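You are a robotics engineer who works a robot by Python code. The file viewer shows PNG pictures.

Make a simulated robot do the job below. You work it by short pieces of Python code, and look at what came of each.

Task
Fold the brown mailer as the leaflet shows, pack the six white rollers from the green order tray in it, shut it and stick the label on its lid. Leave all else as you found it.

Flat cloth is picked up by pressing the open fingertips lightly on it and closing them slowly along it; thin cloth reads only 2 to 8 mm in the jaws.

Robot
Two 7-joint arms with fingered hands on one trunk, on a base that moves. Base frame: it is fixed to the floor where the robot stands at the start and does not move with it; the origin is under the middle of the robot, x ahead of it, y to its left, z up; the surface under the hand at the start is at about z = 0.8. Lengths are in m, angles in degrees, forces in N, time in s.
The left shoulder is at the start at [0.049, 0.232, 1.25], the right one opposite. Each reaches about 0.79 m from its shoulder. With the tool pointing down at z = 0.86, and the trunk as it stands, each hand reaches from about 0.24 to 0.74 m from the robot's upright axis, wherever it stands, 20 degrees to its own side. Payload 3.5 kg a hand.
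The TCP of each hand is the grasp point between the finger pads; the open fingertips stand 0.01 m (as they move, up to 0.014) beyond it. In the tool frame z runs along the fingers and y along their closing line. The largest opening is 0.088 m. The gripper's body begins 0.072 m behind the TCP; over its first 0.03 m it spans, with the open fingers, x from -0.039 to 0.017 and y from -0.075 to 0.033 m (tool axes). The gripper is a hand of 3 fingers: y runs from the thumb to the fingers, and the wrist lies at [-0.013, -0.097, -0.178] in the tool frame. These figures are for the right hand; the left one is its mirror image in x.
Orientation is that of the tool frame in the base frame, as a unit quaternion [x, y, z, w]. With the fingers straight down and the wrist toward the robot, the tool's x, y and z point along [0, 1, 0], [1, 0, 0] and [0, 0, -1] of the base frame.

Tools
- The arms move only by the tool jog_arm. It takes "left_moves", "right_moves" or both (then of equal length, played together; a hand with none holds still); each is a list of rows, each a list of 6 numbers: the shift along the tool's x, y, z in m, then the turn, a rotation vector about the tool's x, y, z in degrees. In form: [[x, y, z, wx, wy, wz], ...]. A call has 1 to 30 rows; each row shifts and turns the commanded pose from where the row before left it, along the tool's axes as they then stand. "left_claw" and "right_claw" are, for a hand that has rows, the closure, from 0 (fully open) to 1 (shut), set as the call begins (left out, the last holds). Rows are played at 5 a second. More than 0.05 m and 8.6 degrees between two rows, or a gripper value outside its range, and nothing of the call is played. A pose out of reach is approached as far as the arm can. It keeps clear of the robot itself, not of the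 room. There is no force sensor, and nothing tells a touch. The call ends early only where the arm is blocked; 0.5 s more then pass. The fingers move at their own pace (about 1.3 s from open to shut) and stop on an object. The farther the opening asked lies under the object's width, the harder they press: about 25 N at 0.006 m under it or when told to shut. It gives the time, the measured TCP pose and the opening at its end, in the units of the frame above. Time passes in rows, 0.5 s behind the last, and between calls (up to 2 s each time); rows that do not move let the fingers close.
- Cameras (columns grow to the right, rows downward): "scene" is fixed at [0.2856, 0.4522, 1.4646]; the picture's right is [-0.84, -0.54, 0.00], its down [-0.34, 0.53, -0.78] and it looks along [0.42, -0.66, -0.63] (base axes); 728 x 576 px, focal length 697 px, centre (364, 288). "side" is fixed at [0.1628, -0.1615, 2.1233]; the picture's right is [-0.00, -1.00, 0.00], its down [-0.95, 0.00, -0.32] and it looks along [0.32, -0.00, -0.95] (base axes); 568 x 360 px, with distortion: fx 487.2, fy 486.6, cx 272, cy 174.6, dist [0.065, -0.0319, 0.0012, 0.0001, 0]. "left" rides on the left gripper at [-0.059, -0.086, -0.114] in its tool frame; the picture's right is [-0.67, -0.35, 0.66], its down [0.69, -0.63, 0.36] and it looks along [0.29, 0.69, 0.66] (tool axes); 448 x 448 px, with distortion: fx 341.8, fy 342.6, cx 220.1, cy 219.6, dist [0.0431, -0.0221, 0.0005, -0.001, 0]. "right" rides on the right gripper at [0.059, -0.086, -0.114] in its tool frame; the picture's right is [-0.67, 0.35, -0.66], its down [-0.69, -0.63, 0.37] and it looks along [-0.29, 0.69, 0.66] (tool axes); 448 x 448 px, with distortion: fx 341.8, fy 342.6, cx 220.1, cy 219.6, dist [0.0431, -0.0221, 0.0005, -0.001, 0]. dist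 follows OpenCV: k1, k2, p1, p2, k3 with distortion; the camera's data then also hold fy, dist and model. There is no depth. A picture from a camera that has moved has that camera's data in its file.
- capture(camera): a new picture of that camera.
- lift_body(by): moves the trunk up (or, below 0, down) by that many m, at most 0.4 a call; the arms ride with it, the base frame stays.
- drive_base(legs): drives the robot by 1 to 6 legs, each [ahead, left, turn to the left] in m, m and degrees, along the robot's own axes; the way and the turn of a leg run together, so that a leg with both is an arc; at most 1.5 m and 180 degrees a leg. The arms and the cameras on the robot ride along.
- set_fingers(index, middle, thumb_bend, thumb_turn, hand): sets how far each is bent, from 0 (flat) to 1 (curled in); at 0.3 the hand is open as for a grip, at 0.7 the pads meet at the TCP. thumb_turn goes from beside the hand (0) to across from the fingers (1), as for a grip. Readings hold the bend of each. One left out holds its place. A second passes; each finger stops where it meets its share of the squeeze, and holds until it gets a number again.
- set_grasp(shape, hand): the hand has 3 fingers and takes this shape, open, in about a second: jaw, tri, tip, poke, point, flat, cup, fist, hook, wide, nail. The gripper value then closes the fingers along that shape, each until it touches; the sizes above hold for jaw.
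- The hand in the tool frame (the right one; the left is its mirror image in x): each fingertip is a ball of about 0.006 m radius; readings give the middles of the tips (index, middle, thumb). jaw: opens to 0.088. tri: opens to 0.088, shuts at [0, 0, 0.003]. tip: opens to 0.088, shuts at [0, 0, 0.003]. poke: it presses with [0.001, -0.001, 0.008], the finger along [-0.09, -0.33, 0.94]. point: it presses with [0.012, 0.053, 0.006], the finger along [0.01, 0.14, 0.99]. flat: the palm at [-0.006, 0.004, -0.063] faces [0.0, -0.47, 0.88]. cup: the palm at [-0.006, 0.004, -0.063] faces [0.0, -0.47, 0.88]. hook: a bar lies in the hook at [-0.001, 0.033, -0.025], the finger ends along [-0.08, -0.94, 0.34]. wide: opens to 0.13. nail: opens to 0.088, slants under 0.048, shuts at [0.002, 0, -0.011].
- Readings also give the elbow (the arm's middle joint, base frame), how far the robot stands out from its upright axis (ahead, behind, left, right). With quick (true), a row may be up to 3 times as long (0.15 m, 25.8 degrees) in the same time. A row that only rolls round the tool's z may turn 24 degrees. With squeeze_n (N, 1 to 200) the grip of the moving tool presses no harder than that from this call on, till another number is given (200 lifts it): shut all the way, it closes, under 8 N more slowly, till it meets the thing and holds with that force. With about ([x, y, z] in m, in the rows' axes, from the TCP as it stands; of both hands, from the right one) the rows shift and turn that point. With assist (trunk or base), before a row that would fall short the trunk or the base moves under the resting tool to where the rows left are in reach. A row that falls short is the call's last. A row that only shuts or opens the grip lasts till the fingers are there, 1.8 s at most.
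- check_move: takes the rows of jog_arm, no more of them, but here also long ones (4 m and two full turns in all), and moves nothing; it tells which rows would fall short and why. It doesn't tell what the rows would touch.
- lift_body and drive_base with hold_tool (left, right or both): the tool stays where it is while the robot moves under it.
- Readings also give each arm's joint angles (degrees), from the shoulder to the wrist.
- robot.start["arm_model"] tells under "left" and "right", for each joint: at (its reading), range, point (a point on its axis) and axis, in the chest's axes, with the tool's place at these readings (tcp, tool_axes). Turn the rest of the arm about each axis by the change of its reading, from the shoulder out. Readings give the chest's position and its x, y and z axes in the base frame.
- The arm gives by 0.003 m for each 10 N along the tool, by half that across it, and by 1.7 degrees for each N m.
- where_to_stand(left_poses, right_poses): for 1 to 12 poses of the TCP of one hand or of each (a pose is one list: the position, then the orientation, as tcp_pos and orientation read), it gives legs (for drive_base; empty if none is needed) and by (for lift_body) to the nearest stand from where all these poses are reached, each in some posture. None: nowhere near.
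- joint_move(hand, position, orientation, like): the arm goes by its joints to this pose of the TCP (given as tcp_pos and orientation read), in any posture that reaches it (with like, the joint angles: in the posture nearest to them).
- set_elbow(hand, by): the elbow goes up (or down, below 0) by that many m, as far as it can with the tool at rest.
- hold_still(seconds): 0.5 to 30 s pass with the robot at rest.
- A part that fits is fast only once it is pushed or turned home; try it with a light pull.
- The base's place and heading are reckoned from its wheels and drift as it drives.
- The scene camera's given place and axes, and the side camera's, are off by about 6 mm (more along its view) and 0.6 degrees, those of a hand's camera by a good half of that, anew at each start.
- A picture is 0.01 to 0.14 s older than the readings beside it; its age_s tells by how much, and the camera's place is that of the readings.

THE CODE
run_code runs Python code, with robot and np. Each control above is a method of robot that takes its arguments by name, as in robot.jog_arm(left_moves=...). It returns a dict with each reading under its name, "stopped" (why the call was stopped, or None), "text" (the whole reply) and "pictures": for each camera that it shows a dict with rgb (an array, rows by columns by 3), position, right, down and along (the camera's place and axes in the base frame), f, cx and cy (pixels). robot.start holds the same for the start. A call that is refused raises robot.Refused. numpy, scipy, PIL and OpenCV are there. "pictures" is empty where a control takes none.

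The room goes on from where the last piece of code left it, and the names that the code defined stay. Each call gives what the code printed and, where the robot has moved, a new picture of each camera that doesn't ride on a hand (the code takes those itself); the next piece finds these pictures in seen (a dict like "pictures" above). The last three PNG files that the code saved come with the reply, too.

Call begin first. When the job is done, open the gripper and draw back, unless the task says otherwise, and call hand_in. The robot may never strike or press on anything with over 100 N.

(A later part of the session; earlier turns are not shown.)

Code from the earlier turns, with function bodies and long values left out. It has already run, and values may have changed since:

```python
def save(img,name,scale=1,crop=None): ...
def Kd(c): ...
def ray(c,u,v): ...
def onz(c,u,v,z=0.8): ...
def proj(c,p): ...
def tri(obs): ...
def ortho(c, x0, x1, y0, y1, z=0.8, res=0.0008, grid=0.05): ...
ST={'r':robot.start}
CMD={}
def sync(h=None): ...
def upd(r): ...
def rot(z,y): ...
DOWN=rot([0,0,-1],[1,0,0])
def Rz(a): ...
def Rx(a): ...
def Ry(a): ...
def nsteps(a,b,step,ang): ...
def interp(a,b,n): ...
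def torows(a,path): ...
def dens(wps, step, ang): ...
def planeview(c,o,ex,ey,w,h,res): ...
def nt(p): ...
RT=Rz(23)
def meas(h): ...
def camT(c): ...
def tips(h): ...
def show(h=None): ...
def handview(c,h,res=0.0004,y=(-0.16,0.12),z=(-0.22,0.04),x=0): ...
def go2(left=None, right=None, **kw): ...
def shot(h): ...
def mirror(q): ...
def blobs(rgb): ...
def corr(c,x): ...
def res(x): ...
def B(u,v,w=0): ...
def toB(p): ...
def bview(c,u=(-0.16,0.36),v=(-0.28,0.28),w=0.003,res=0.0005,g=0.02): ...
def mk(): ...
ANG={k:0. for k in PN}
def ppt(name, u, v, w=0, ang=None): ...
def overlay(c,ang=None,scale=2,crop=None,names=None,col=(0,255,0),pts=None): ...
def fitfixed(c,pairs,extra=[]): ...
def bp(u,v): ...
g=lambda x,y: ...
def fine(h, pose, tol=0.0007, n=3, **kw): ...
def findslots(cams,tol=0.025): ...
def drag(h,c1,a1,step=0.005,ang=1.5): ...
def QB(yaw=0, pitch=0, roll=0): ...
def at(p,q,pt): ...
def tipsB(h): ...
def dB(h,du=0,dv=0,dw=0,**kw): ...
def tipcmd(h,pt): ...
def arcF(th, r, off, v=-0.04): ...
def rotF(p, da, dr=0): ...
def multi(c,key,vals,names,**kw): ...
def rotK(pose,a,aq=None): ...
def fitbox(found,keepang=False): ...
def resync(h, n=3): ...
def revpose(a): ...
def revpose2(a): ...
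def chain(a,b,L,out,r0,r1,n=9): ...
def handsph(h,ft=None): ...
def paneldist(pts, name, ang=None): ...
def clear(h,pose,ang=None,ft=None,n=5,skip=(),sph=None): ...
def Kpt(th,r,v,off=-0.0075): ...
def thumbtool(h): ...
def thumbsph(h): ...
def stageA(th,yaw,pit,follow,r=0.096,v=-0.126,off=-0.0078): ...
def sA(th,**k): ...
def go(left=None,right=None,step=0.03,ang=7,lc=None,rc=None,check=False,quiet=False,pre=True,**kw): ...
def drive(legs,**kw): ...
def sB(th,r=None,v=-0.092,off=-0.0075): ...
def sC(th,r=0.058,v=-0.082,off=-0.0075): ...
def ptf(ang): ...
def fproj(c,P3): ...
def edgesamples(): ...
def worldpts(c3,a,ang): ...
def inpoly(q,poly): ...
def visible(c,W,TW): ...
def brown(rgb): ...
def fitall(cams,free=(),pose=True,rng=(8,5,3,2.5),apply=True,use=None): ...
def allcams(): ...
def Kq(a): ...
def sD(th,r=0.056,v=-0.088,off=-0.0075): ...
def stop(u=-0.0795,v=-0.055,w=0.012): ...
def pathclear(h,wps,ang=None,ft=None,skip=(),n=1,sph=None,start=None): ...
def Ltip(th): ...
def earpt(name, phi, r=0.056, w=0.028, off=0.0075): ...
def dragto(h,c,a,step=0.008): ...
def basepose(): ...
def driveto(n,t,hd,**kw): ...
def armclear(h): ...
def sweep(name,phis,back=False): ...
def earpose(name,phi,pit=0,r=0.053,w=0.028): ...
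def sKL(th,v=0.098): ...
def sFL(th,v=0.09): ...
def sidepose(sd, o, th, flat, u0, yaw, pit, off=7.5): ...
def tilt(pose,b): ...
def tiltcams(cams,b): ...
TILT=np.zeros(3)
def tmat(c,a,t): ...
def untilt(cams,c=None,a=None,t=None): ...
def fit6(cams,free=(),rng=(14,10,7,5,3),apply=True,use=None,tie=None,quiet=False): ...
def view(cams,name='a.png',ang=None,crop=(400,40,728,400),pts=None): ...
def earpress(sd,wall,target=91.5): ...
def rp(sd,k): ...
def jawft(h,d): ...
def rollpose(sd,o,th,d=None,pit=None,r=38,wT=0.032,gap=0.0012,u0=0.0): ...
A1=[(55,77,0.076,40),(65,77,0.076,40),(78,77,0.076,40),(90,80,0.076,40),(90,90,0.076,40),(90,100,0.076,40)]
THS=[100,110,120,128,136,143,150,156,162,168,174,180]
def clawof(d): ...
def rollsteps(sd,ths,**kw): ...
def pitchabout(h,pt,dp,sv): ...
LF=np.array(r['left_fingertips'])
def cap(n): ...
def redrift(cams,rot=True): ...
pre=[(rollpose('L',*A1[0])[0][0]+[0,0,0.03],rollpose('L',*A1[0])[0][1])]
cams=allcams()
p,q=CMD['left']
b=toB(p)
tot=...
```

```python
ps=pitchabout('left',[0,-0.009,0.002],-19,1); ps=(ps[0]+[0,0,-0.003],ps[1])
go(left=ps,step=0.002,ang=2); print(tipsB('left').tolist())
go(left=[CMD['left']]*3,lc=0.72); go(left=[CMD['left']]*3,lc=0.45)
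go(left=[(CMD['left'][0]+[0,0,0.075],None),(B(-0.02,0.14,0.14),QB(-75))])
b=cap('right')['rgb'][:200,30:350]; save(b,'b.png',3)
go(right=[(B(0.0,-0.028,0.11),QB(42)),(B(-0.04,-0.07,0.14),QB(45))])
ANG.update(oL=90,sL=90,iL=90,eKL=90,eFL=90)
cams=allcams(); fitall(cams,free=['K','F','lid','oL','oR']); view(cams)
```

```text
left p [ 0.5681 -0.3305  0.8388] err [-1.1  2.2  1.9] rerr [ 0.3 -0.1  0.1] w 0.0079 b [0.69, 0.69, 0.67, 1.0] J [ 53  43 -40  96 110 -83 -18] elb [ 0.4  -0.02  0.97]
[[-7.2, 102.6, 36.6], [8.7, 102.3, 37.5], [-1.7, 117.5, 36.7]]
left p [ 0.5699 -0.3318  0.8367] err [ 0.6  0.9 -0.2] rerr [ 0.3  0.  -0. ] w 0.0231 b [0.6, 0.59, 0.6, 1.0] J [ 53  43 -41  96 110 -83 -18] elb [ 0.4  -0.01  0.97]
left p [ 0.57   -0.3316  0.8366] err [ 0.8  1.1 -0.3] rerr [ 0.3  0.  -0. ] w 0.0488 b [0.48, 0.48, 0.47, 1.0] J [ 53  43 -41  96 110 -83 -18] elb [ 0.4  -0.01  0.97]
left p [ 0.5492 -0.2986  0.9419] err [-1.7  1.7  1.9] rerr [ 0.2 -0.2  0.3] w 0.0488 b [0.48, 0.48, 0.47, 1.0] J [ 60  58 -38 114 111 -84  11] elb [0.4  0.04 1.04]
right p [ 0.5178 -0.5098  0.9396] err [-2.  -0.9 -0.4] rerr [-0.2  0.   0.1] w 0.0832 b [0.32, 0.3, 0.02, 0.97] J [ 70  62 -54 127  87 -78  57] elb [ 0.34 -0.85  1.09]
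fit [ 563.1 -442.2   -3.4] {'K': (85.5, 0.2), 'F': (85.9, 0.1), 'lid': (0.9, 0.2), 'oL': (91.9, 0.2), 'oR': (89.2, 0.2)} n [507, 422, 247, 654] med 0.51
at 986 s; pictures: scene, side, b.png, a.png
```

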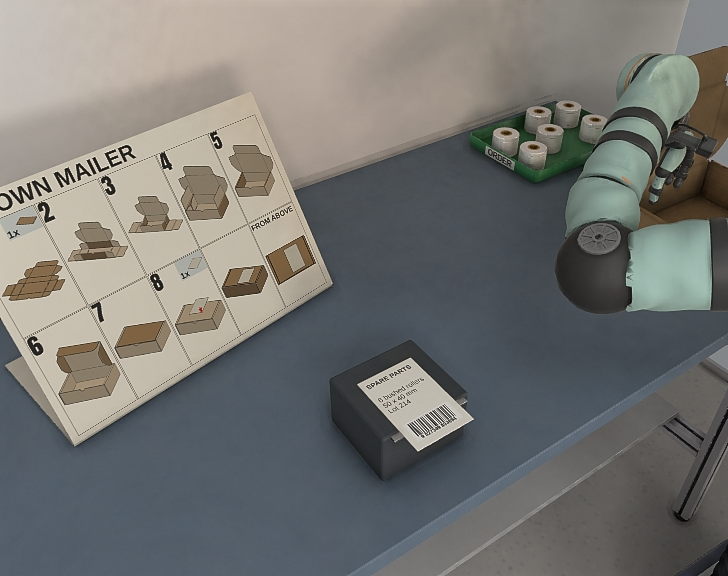

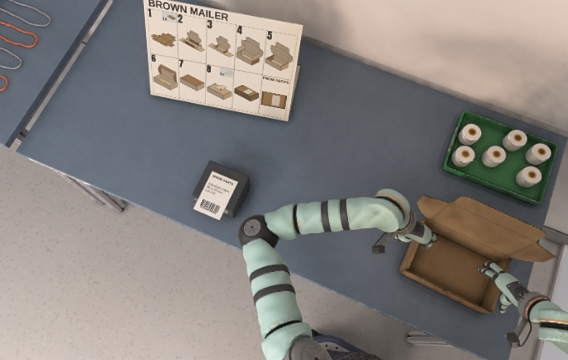

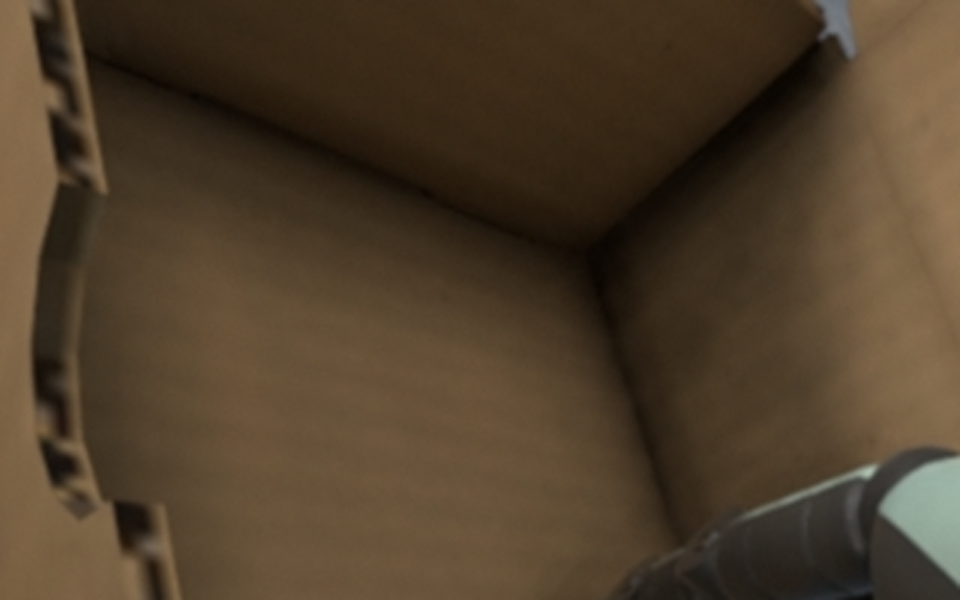

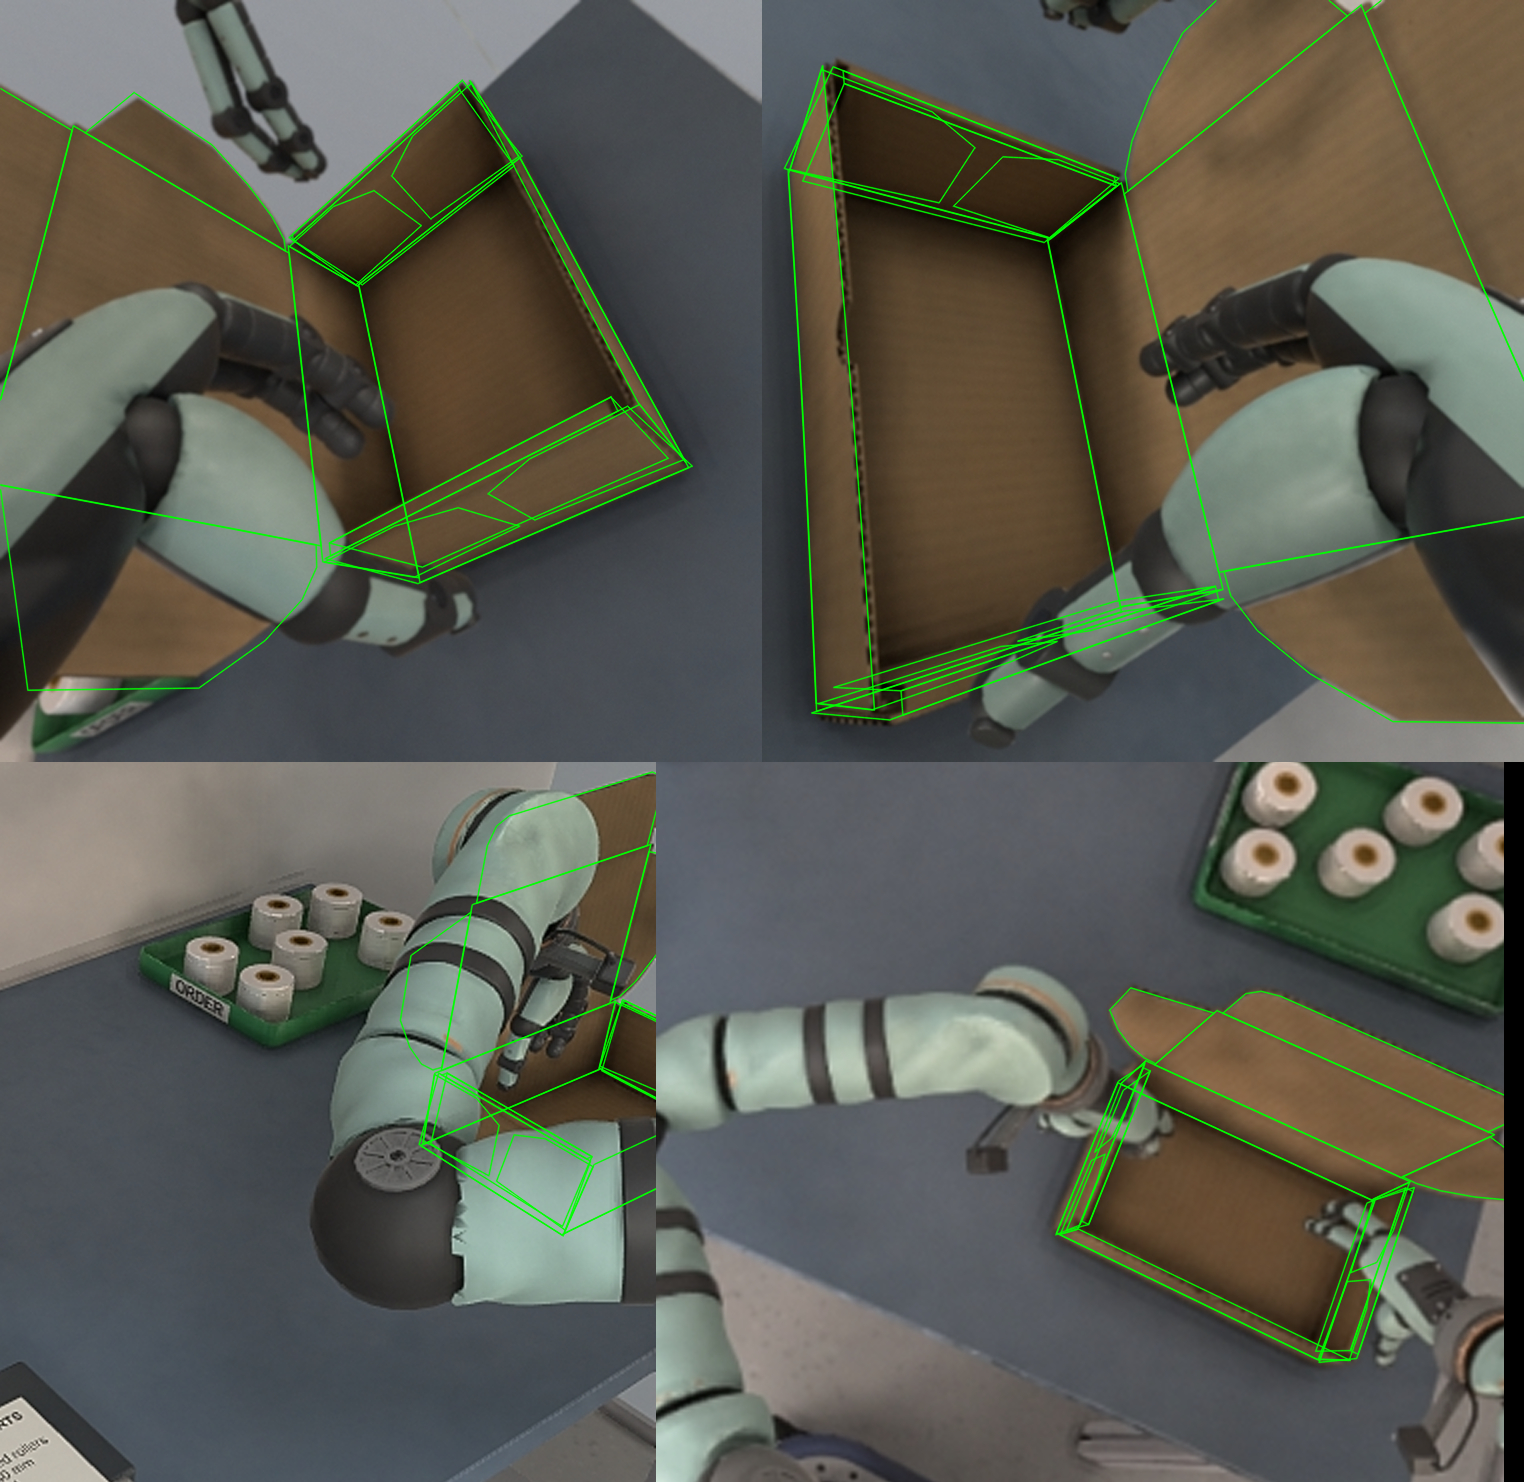

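```python
ANG.update(oL=90,oR=90,lid=0)
r=upd(robot.set_grasp(shape='jaw',hand='right')); 
go(left=[(B(0.0,0.1095,0.11),QB(-86))]); resync('left')
go(left=[(B(0.0,0.1095,0.045),QB(-86))],step=0.012)
go(left=[CMD['left']]*5,lc=1,squeeze_n=15)
dragto('left',(0.60,-0.18),0,step=0.01); print(armclear('left'))
go(left=[CMD['left']]*4,lc=0.5)
go(left=[(CMD['left'][0]+[0,0,0.085],None)])
cams=allcams(); fitall(cams,rng=(18,14,10,7,5,3)); fitall(cams,free=['K','F'],rng=(10,7,5,3)); view(cams)
print(ST['r']['right_bend'])
def toBase(ps): return [float(x) for x in list(RT.inv().apply(ps[0]))+list((RT.inv()*ps[1]).as_quat())]
def QT(yaw,pit=0): return Rz(yaw)*Ry(-pit)*DOWN
for pit in (0,12):
    r=robot.where_to_stand(right_poses=[toBase((np.array([0.99,-0.51,0.84]),QT(5,pit))),toBase((np.array([0.97,-0.58,0.84]),QT(0,pit))),toBase((np.array([0.96,-0.39,0.84]),QT(10,pit))),toBase((B(0.028,0.058,0.035),QB(45,pit)))])
    print(r['text'])
```

```text
left p [ 0.5668 -0.3307  0.9123] err [-2.8  2.1  2.3] rerr [ 0.4 -0.3 -0. ] w 0.0488 b [0.48, 0.48, 0.47, 1.0] J [ 62  48 -41 103 114 -87  -3] elb [ 0.42 -0.    1.03]
left p [ 0.5717 -0.3328  0.8425] err [ 2.1  0.1 -2.5] rerr [-0.1  0.4 -0.1] w 0.0488 b [0.48, 0.48, 0.47, 1.0] J [ 55  43 -41  98 107 -84 -11] elb [ 0.4  -0.02  0.98]
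left p [ 0.5715 -0.3328  0.8427] err [ 1.9  0.1 -2.3] rerr [-0.1  0.3 -0.1] w 0.0031 b [0.7, 0.68, 0.68, 1.0] J [ 55  43 -41  98 107 -84 -11] elb [ 0.4  -0.02  0.98]
left p [ 0.601  -0.0721  0.8437] err [ 1.  -1.6 -1.3] rerr [-0.2  0.1 -0.5] w 0.0025 b [0.7, 0.69, 0.69, 1.0] J [ 40  66 -25  82 134 -94 -43] elb [0.33 0.09 1.02]
{'disp': 88, 'table': 164, 'leaflet': 133, 'tray': 404}
left p [ 0.6016 -0.0723  0.8433] err [ 1.6 -1.8 -1.7] rerr [-0.2  0.1 -0.5] w 0.0435 b [0.51, 0.5, 0.5, 1.0] J [ 40  66 -25  82 134 -94 -43] elb [0.33 0.09 1.02]
left p [ 0.6017 -0.072   0.9246] err [ 1.7 -1.5 -5.4] rerr [-0.1  0.1 -0.3] w 0.0435 b [0.51, 0.5, 0.5, 1.0] J [  47   73  -25   85  142 -100  -34] elb [0.33 0.1  1.07]
fit [ 598.7 -179.9   -0.2] {} n [484, 257, 525, 571] med 0.57
fit [ 599.1 -179.8   -0.1] {'K': (86.0, 0.1), 'F': (85.1, 0.2)} n [494, 251, 519, 555] med 0.55
[0.32, 0.3, 0.02, 0.97]
legs: [[0.15, 0.0, 0.0], [0.0, 0.0, 30.0]]
by: -0.1
legs: [[0.15, 0.075, 0.0], [0.0, 0.0, 15.0]]
by: -0.1
at 1004 s; pictures: scene, side, a.png
```

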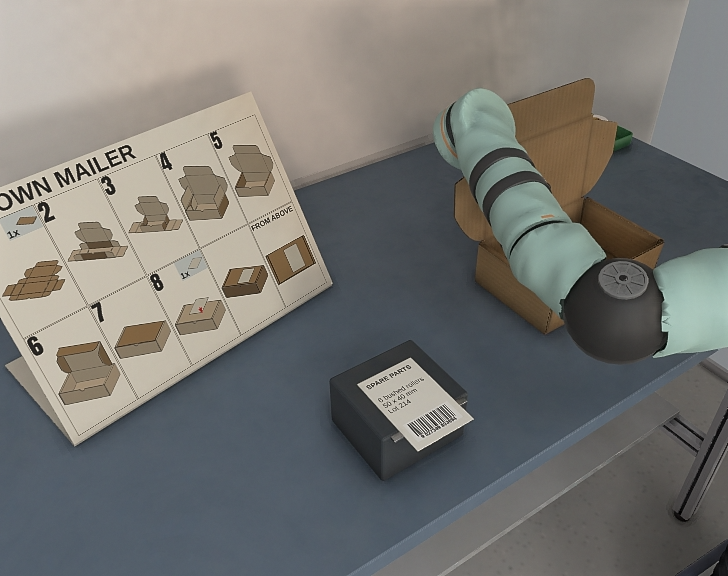

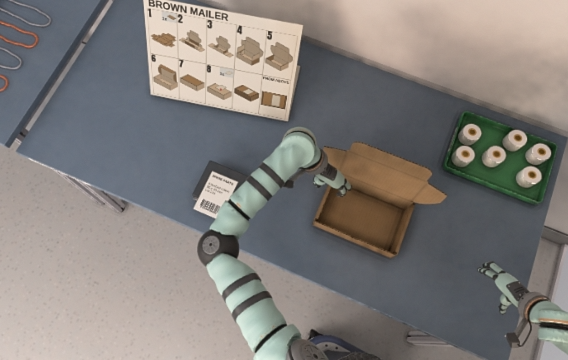

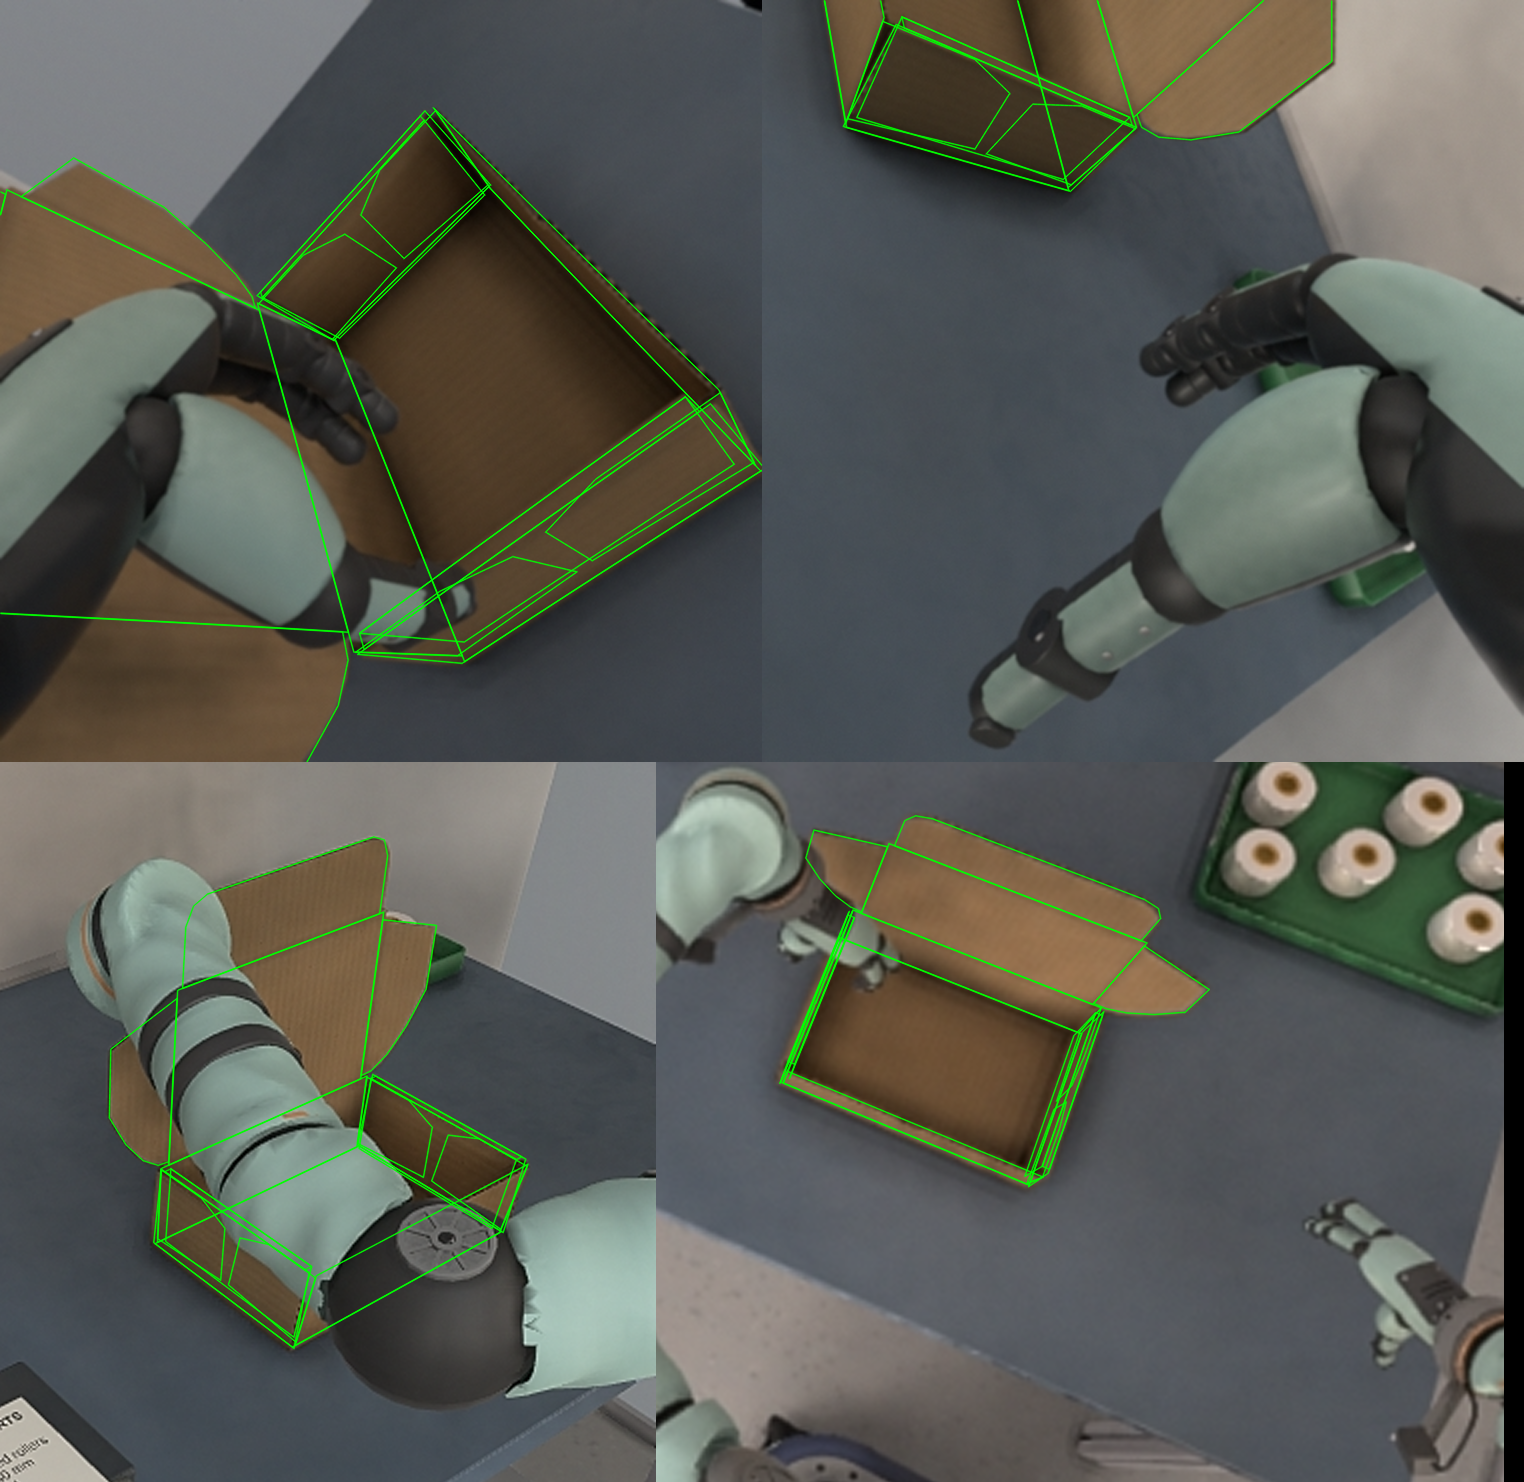

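```python
print(ST['r']['right_fingertips'])
go(right=[CMD['right']]*8,rc=1,squeeze_n=15); go(right=[CMD['right']]*8,rc=0); print(ST['r']['right_fingertips'])
ps=(np.array([0.50,-0.62,0.92]),QT(128,10))
go(right=[(np.array([0.52,-0.58,0.94]),QT(80,5)),ps])
c=cap('right'); save(c['rgb'],'a.png',2.2)
print(basepose(),RT.apply(ST['r']['chest position']))
```

```text
[[0.0049, 0.0493, 0.0015], [-0.0088, 0.0504, 0.0031], [0.0001, -0.0499, 0.0016]]
right p [ 0.5166 -0.5096  0.9395] err [-3.2 -0.6 -0.5] rerr [-0.3  0.1  0.1] w 0.0001 b [0.71, 0.72, 0.72, 1.0] J [ 70  62 -54 127  87 -78  57] elb [ 0.34 -0.85  1.09]
right p [ 0.5166 -0.5096  0.9395] err [-3.2 -0.6 -0.5] rerr [-0.3  0.1  0.1] w 0.0861 b [0.31, 0.3, 0.33, 0.97] J [ 70  62 -54 127  87 -78  57] elb [ 0.34 -0.85  1.09]
[[0.0056, 0.0502, 0.0017], [-0.009, 0.0495, 0.0035], [-0.0003, -0.0507, 0.0003]]
right p [ 0.5017 -0.6212  0.9181] err [ 1.7 -1.2 -1.9] rerr [-0.6  0.  -0.3] w 0.0861 b [0.31, 0.3, 0.33, 0.97] J [  58   56  -36   90  164 -128  -39] elb [ 0.33 -0.84  1.03]
(array([ 0.0756, -0.3831]), -4.100000000000001) [ 0.1029 -0.3864  1.121 ]
at 1015 s; pictures: scene, side, a.png
```

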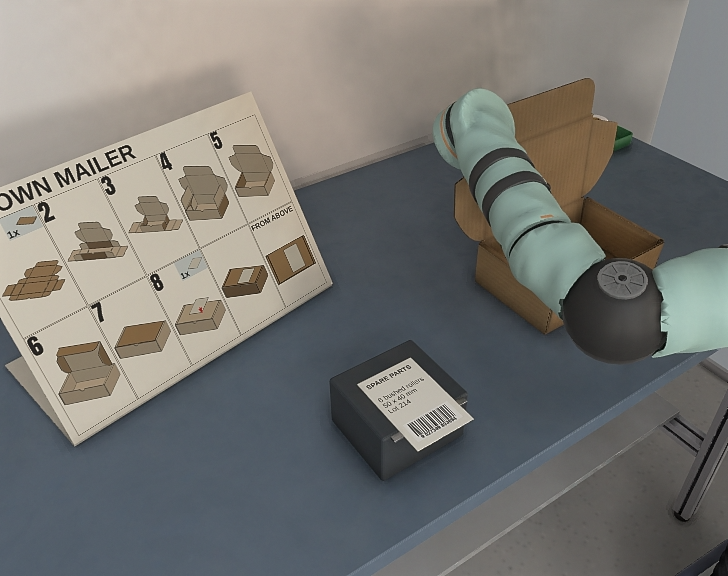

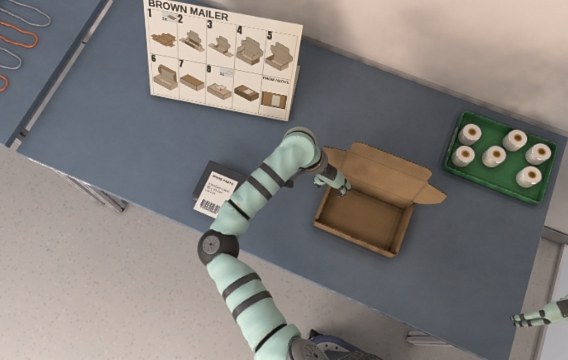

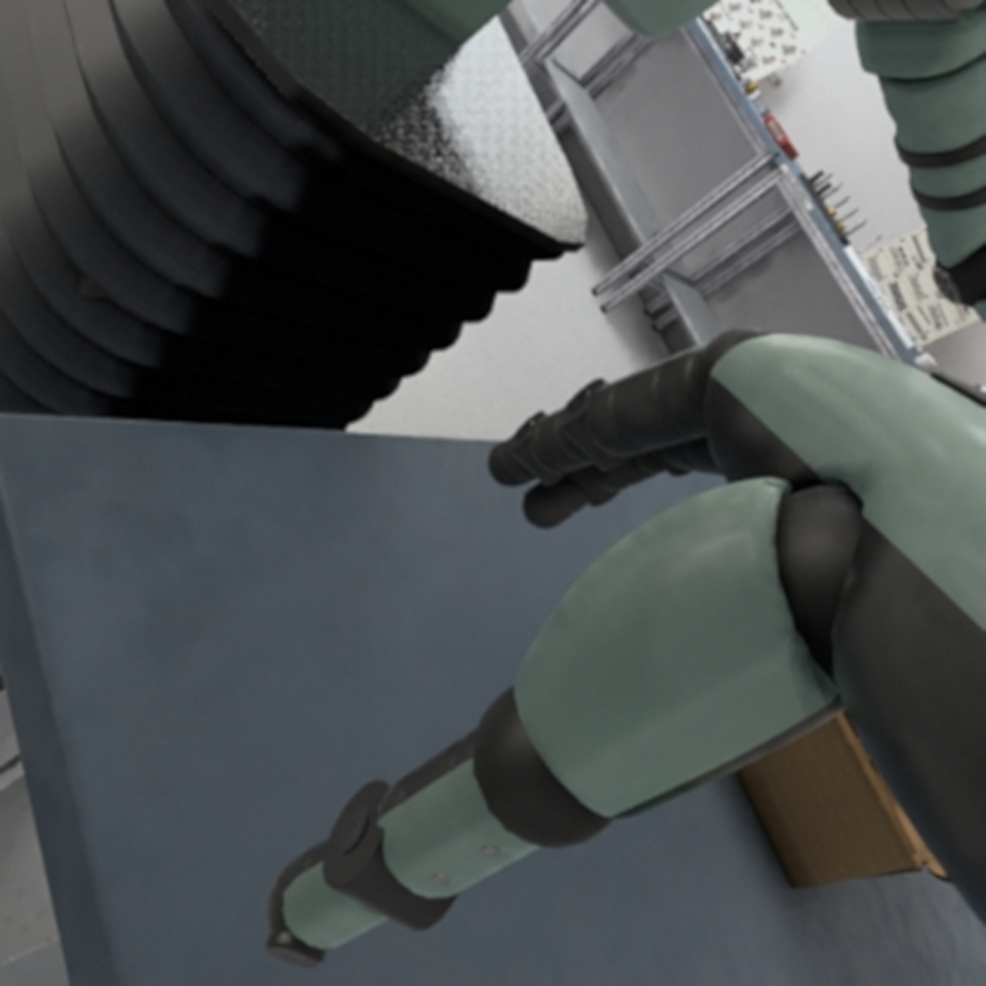

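```python
c1=c
go(right=[(np.array([0.47,-0.70,0.87]),QT(115,14))])
c2=cap('right'); save(c2['rgb'],'a.png',2.2)
s=cap('side'); save(s['rgb'],'b.png',5,crop=(270,280,470,360))
```

```text
right p [ 0.4696 -0.7008  0.8699] err [-0.4 -0.8 -0.1] rerr [-0.3  0.2  0.2] w 0.0861 b [0.31, 0.3, 0.33, 0.97] J [  39   64  -25   90  161 -121  -49] elb [ 0.26 -0.88  1.01]
at 1016 s; pictures: scene, side, a.png, b.png
```

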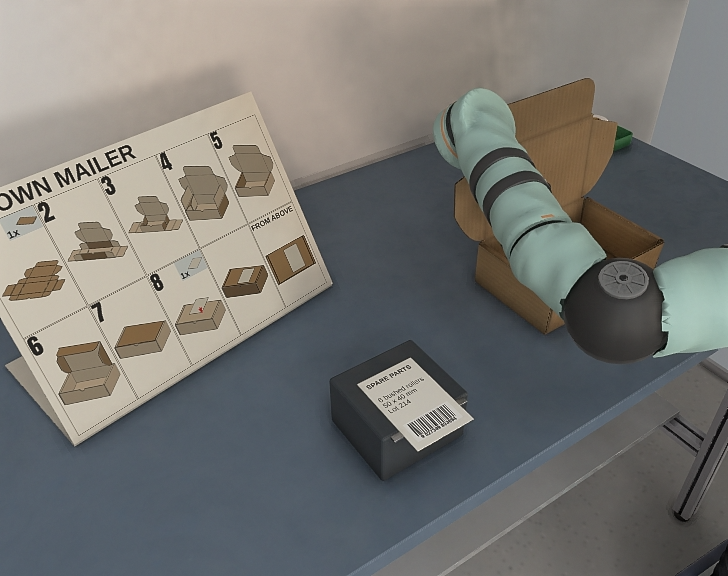

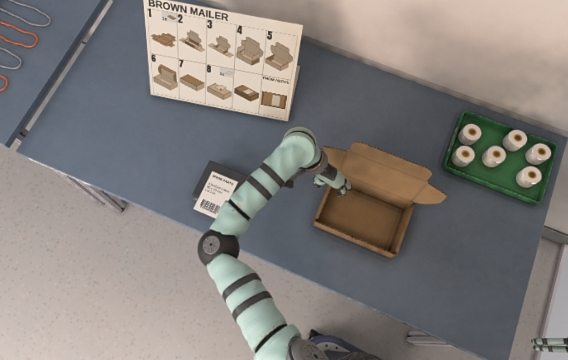

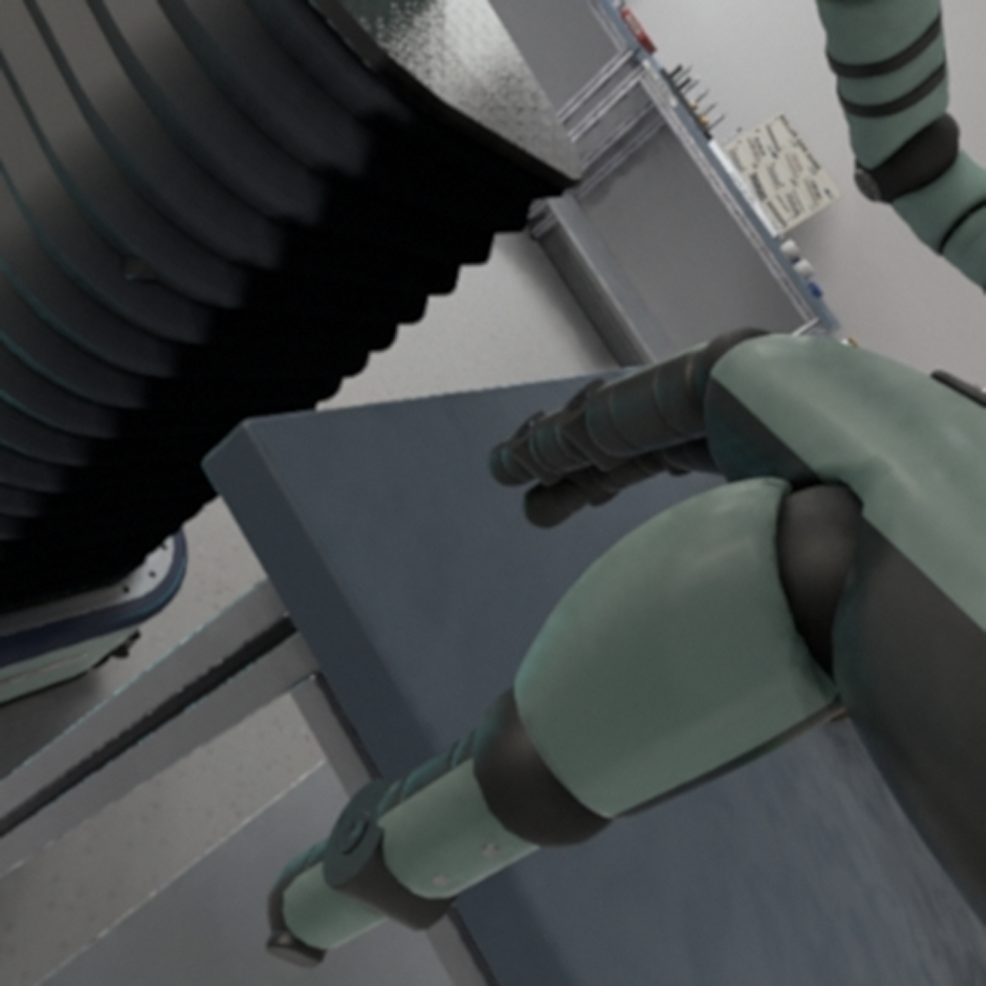

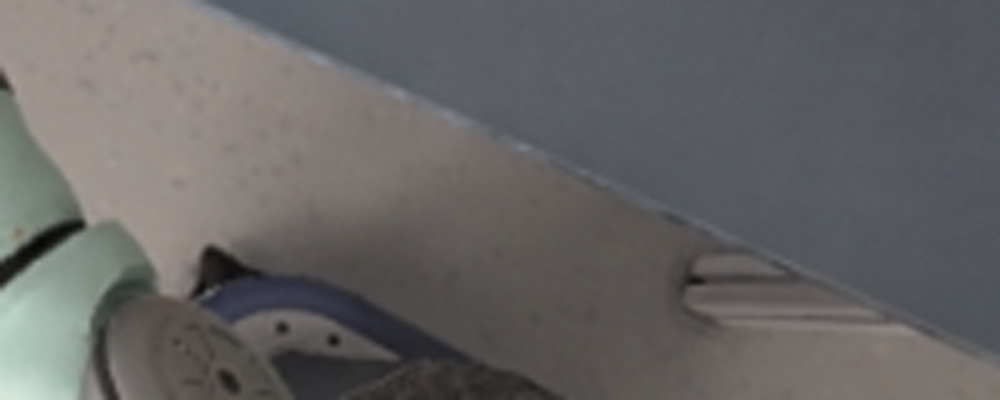

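```python
p,e=tri([(c1,584/2.2,243/2.2),(c2,581/2.2,180/2.2)]); print('plate far corner',p,e)
p2,e=tri([(c1,300/2.2,88/2.2),(c2,385/2.2,57/2.2)]); print('plate near corner',p2,e)
for px in [(430,360),(500,370),(560,400)]:
    print(onz(s,270+px[0]/5,280+px[1]/5,p[2]))
print('base rim',[onz(s,270+a/5,280+b/5,0.28) for a,b in [(290,275),(370,300),(470,360)]])
print('table corner',onz(c2,245/2.2,420/2.2,0.8),onz(c2,590/2.2,375/2.2,0.8))
```

```text
plate far corner [ 0.2617 -0.2691  0.8625] [0.0008, 0.0008]
plate near corner [ 0.2499 -0.5131  0.8637] [0.0004, 0.0004]
[ 0.261  -0.2765  0.8625]
[ 0.2701 -0.3089  0.8625]
[ 0.2689 -0.3395  0.8625]
base rim [array([ 0.299 , -0.2562,  0.28  ]), array([ 0.3058, -0.3144,  0.28  ]), array([ 0.2964, -0.3926,  0.28  ])]
table corner [ 0.3823 -0.6402  0.8   ] [ 0.3867 -0.3061  0.8   ]
at 1016 s; pictures: none, as the robot has not moved
```

```python
go(right=[(np.array([0.52,-0.62,0.94]),QT(90,8)),(np.array([0.62,-0.50,0.96]),QT(40,8))],left=[(np.array([0.58,-0.04,0.97]),QT(-75)),(np.array([0.54,0.0,1.0]),QT(-60))])
r=driveto(0.122,-0.29,25,hold_tool='both'); show(); print(armclear('left'),armclear('right'))
cams=allcams(); redrift(cams); cams=allcams(); fitall(cams,free=['K','F']); view(cams)
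```

```text
left p [ 0.54   -0.0004  0.9959] err [-0.  -0.4 -4.1] rerr [-0.2 -0.2  0.1] w 0.0435 b [0.51, 0.5, 0.5, 1.0] J [  2  99  12 100 148 -77 -27] elb [0.22 0.14 1.16]
right p [ 0.6194 -0.5003  0.9592] err [-0.6 -0.3 -0.8] rerr [-0.4  0.   0. ] w 0.0861 b [0.31, 0.3, 0.33, 0.97] J [ 64  47 -37 108  84 -83  41] elb [ 0.37 -0.8   1.02]
base [ 0.1226 -0.2905] -2.3000000000000007 [0.559, 0.261, 0.601, 0.56]
left p [ 0.5399 -0.002   0.9956] err [0. 0. 0.] rerr [0. 0. 0.] w 0.0435 b [0.51, 0.5, 0.5, 1.0] J [  0 107  12 121 139 -58 -16] elb [0.25 0.23 1.2 ]
right p [ 0.621  -0.5037  0.9578] err [0. 0. 0.] rerr [0. 0. 0.] w 0.0861 b [0.31, 0.3, 0.33, 0.97] J [ 47  66 -25 119  93 -75  33] elb [ 0.34 -0.79  1.04]
{'disp': 236, 'table': 323, 'leaflet': 246, 'tray': 569} {'disp': 706, 'table': 217, 'leaflet': 674, 'tray': 331}
fit [ 598.9 -178.2   -0.3] {} n [314, 621] med 0.49
fit [ 597.5 -181.7    0.5] {} n [614, 132] med 0.71
drift [-1.4 -3.5  0. ] 0.78
fit [ 597.9 -181.6    0.6] {'K': (86.4, 0.1), 'F': (85.4, 0.2)} n [589, 130, 309, 624] med 0.51
at 1023 s; pictures: scene, side, a.png
```

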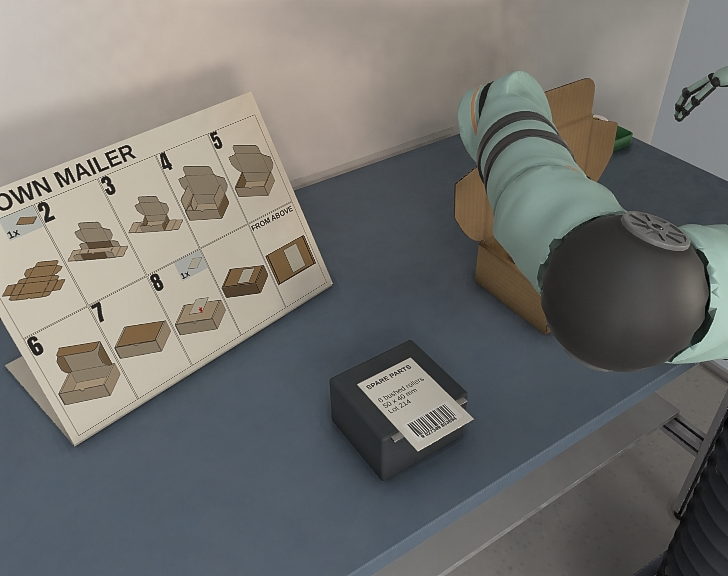

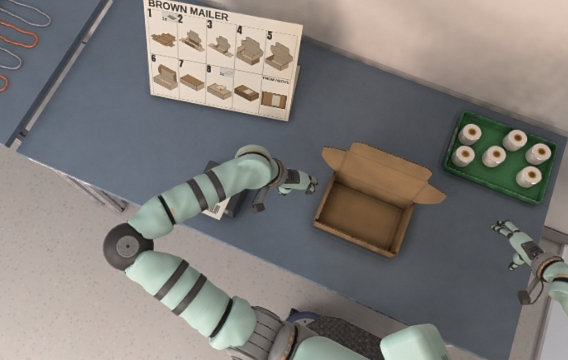

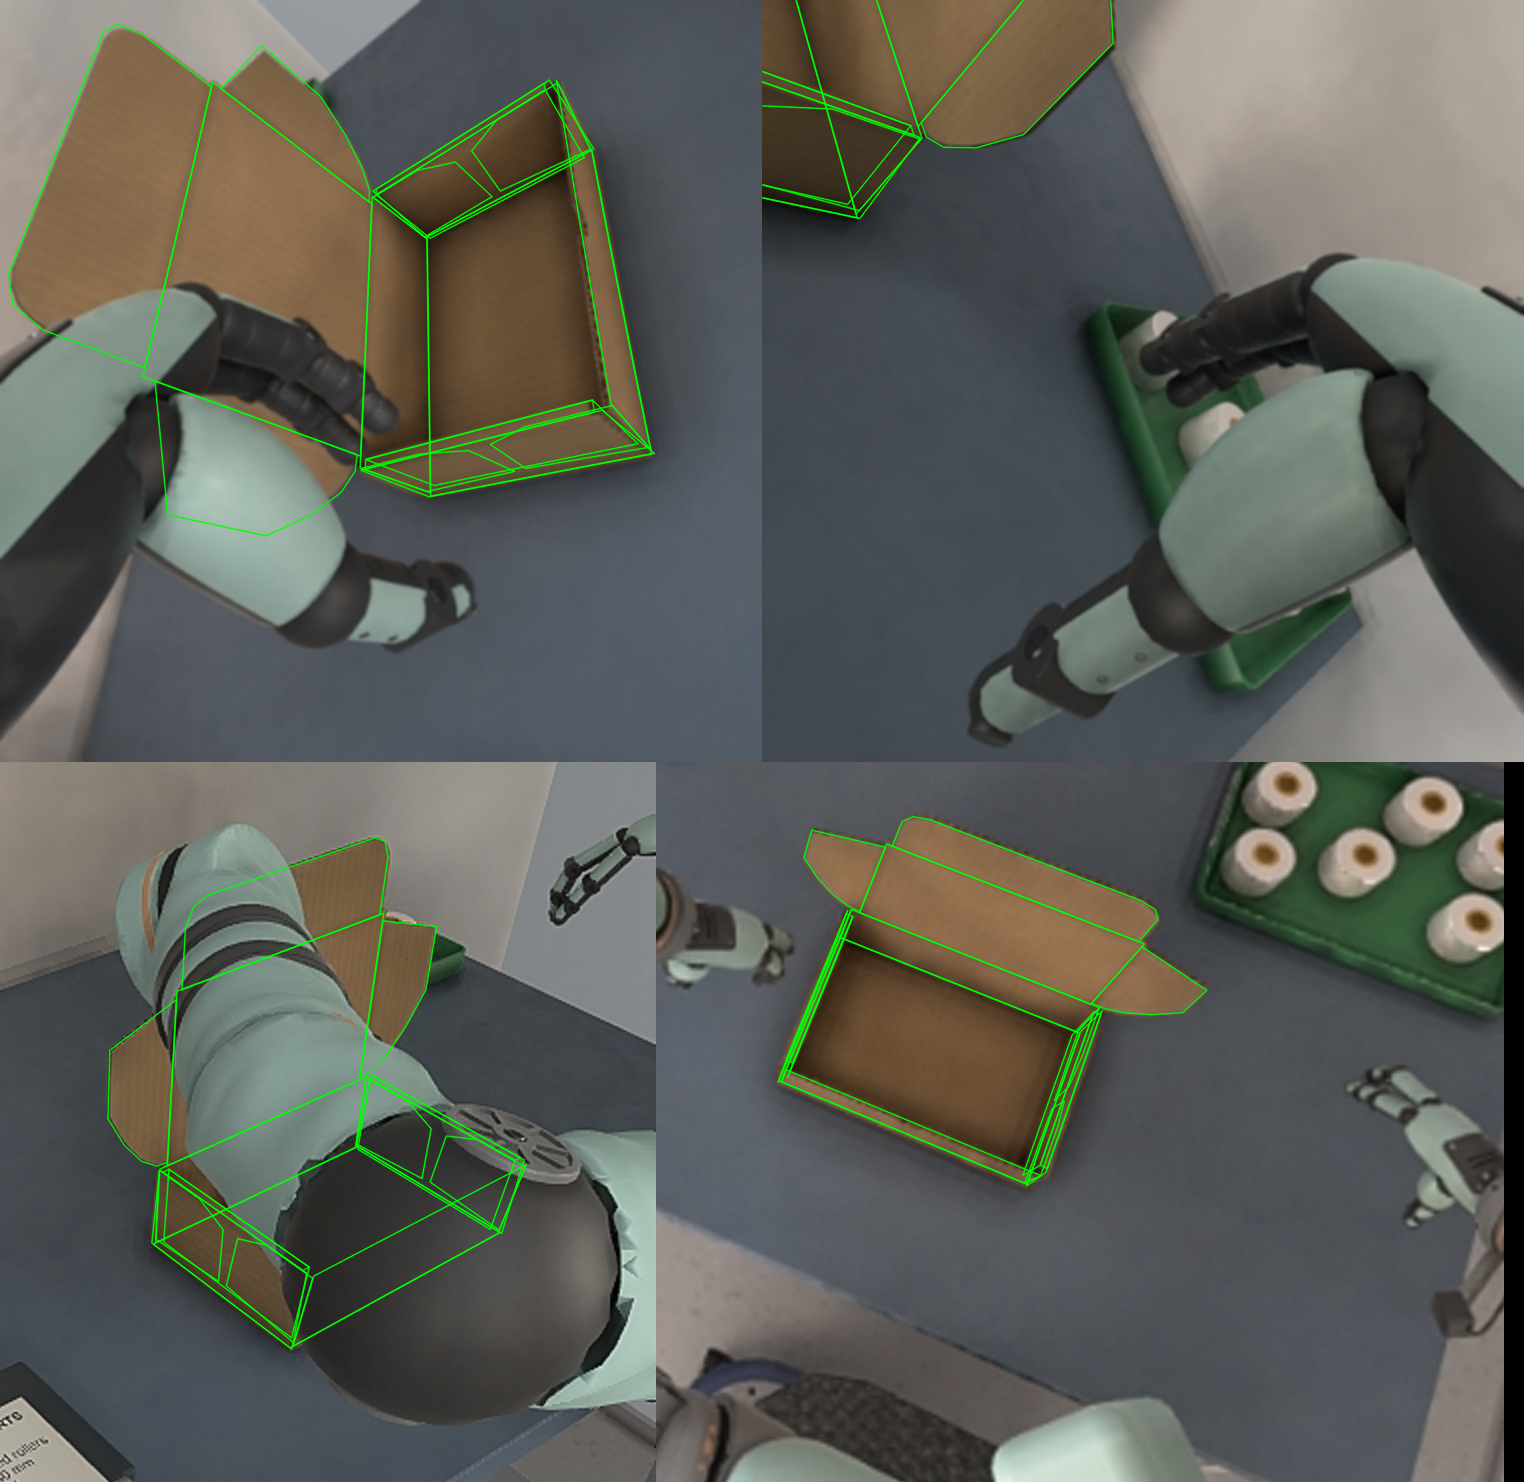

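```python
print(r['text'])
```

```text
t: 1022.9
left_tcp_pos: [0.4962, -0.2128, 0.9956]
left_orientation: [0.998, 0.065, 0.0, -0.001]
left_grip_width: 0.0435
left_shape: jaw
left_bend: [0.51, 0.5, 0.5, 1.0]
left_fingertips: [[-0.0065, 0.0272, 0.0033], [0.0093, 0.0285, 0.0038], [-0.0002, -0.0291, 0.002]]
left_joint angles: [0.1, 106.8, 12.0, 121.2, 139.1, -58.2, -16.0]
left_elbow: [0.3209, 0.1141, 1.2011]
right_tcp_pos: [0.3748, -0.7063, 0.9578]
right_orientation: [0.593, 0.802, 0.054, 0.041]
right_grip_width: 0.0861
right_shape: jaw
right_bend: [0.31, 0.3, 0.33, 0.97]
right_fingertips: [[0.0056, 0.0502, 0.0017], [-0.009, 0.0495, 0.0035], [-0.0003, -0.0507, 0.0003]]
right_joint angles: [47.2, 66.4, -25.1, 119.4, 93.2, -75.1, 32.7]
right_elbow: [0.0019, -0.8541, 1.042]
trunk travel left (down, up): [-0.2, 0.255]
robot x, y, heading: [-0.0007, -0.3153, -25.3]
stands out: [0.559, 0.261, 0.601, 0.56]
chest position: [0.0238, -0.3267, 1.1226]
chest axes: [[0.89, -0.4216, -0.1738], [0.428, 0.9038, -0.0002], [0.1572, -0.0742, 0.9848]]
cut short: leg 2
at 1023 s; pictures: none, as the robot has not moved
```

```python
r=drive([[0.0,0.0,13.0]],hold_tool='right'); print([l for l in r['text'].split('\n') if not l.startswith(('left_','right_','chest'))]); show()
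```

```text
base [ 0.1213 -0.2921] 10.6 [0.508, 0.261, 0.601, 0.606]
['t: 1025.2', 'trunk travel left (down, up): [-0.201, 0.254]', 'robot x, y, heading: [-0.0025, -0.3163, -12.4]', 'stands out: [0.508, 0.261, 0.601, 0.606]']
left p [0.4631 0.0827 0.9956] err [0. 0. 0.] rerr [0. 0. 0.] w 0.0435 b [0.51, 0.5, 0.5, 1.0] J [  2 107  10 121 139 -58 -16] elb [0.13 0.25 1.2 ]
right p [ 0.6193 -0.5019  0.9586] err [0. 0. 0.] rerr [0. 0. 0.] w 0.0861 b [0.31, 0.3, 0.33, 0.97] J [ 13  86   1 128  94 -60  32] elb [ 0.34 -0.8   1.1 ]
at 1025 s; pictures: scene, side
```

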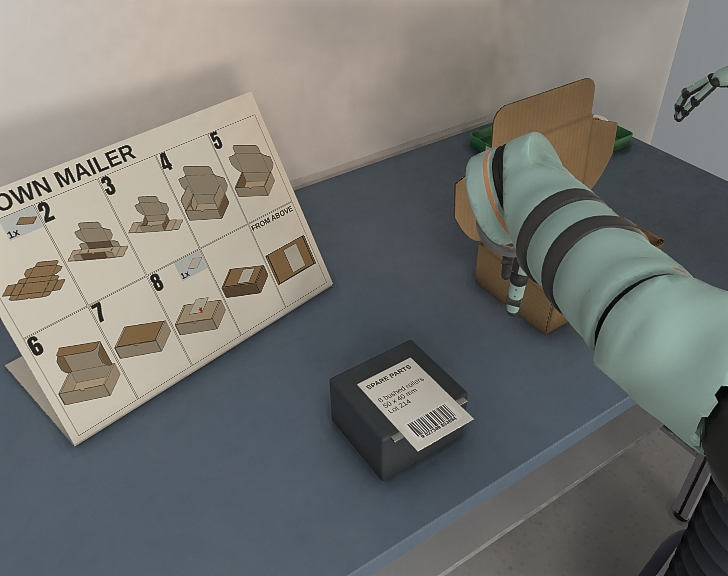

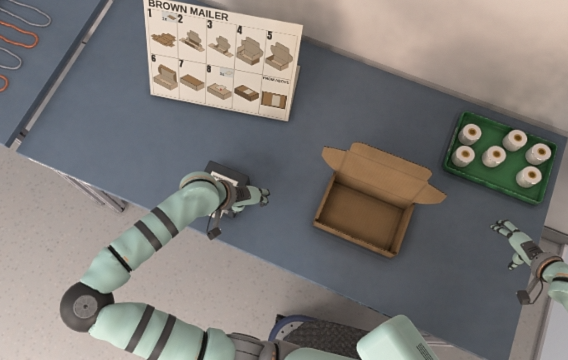

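```python
go(right=[(np.array([0.76,-0.52,0.97]),QT(25,8))])
r=drive([[0.0,0.0,14.0]],hold_tool='right'); print([l for l in r['text'].split('\n') if not l.startswith(('left_','right_','chest'))])
go(left=[(np.array([0.52,0.02,1.0]),QT(-55))])
r=upd(robot.set_elbow(hand='left',by=-0.08)); show('left'); print(armclear('left'))
go(right=[(np.array([0.87,-0.58,0.96]),QT(25,5))]); print(armclear('right'))
cams=allcams(); fitall([cams[2],cams[3]],apply=False); fitall([cams[0]],apply=False)
save(cams[1]['rgb'],'a.png',2.2); save(cams[3]['rgb'],'b.png',7,crop=(435,100,568,215))
```

```text
right p [ 0.7615 -0.519   0.9677] err [ 1.5  1.  -2.3] rerr [-0.2  0.4  0.1] w 0.0861 b [0.31, 0.3, 0.33, 0.97] J [ 46  73 -22 101  88 -72  38] elb [ 0.43 -0.75  1.07]
base [ 0.1293 -0.2906] 24.4 [0.545, 0.264, 0.601, 0.601]
['t: 1029.3', 'trunk travel left (down, up): [-0.201, 0.253]', 'robot x, y, heading: [0.0055, -0.318, 1.4]', 'stands out: [0.545, 0.264, 0.601, 0.601]']
left p [0.52   0.0201 1.0041] err [-0.   0.1  4.1] rerr [ 0.2 -0.   0.1] w 0.0435 b [0.51, 0.5, 0.5, 1.0] J [ 71  58 -39 105 125 -90   6] elb [0.23 0.23 1.09]
left p [0.5205 0.0202 1.0037] err [0.5 0.2 3.7] rerr [ 0.2 -0.1  0.1] w 0.0432 b [0.51, 0.5, 0.5, 1.0] J [  61   41  -17  104  124 -118   19] elb [0.26 0.19 1.01]
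{'disp': 135, 'table': 189, 'leaflet': 274, 'tray': 600}
right p [ 0.8719 -0.5804  0.9594] err [ 1.9 -0.4 -0.6] rerr [-0.  0.  0.] w 0.0861 b [0.31, 0.3, 0.33, 0.97] J [ 34  81 -10  72 104 -68  10] elb [ 0.49 -0.7   1.09]
{'disp': 771, 'table': 232, 'leaflet': 681, 'tray': 221}
fit [ 597.3 -182.2    0.7] {} n [452, 607] med 0.45
fit [ 597.9 -182.7    0.3] {} n [521] med 0.52
at 1035 s; pictures: scene, side, a.png, b.png
```

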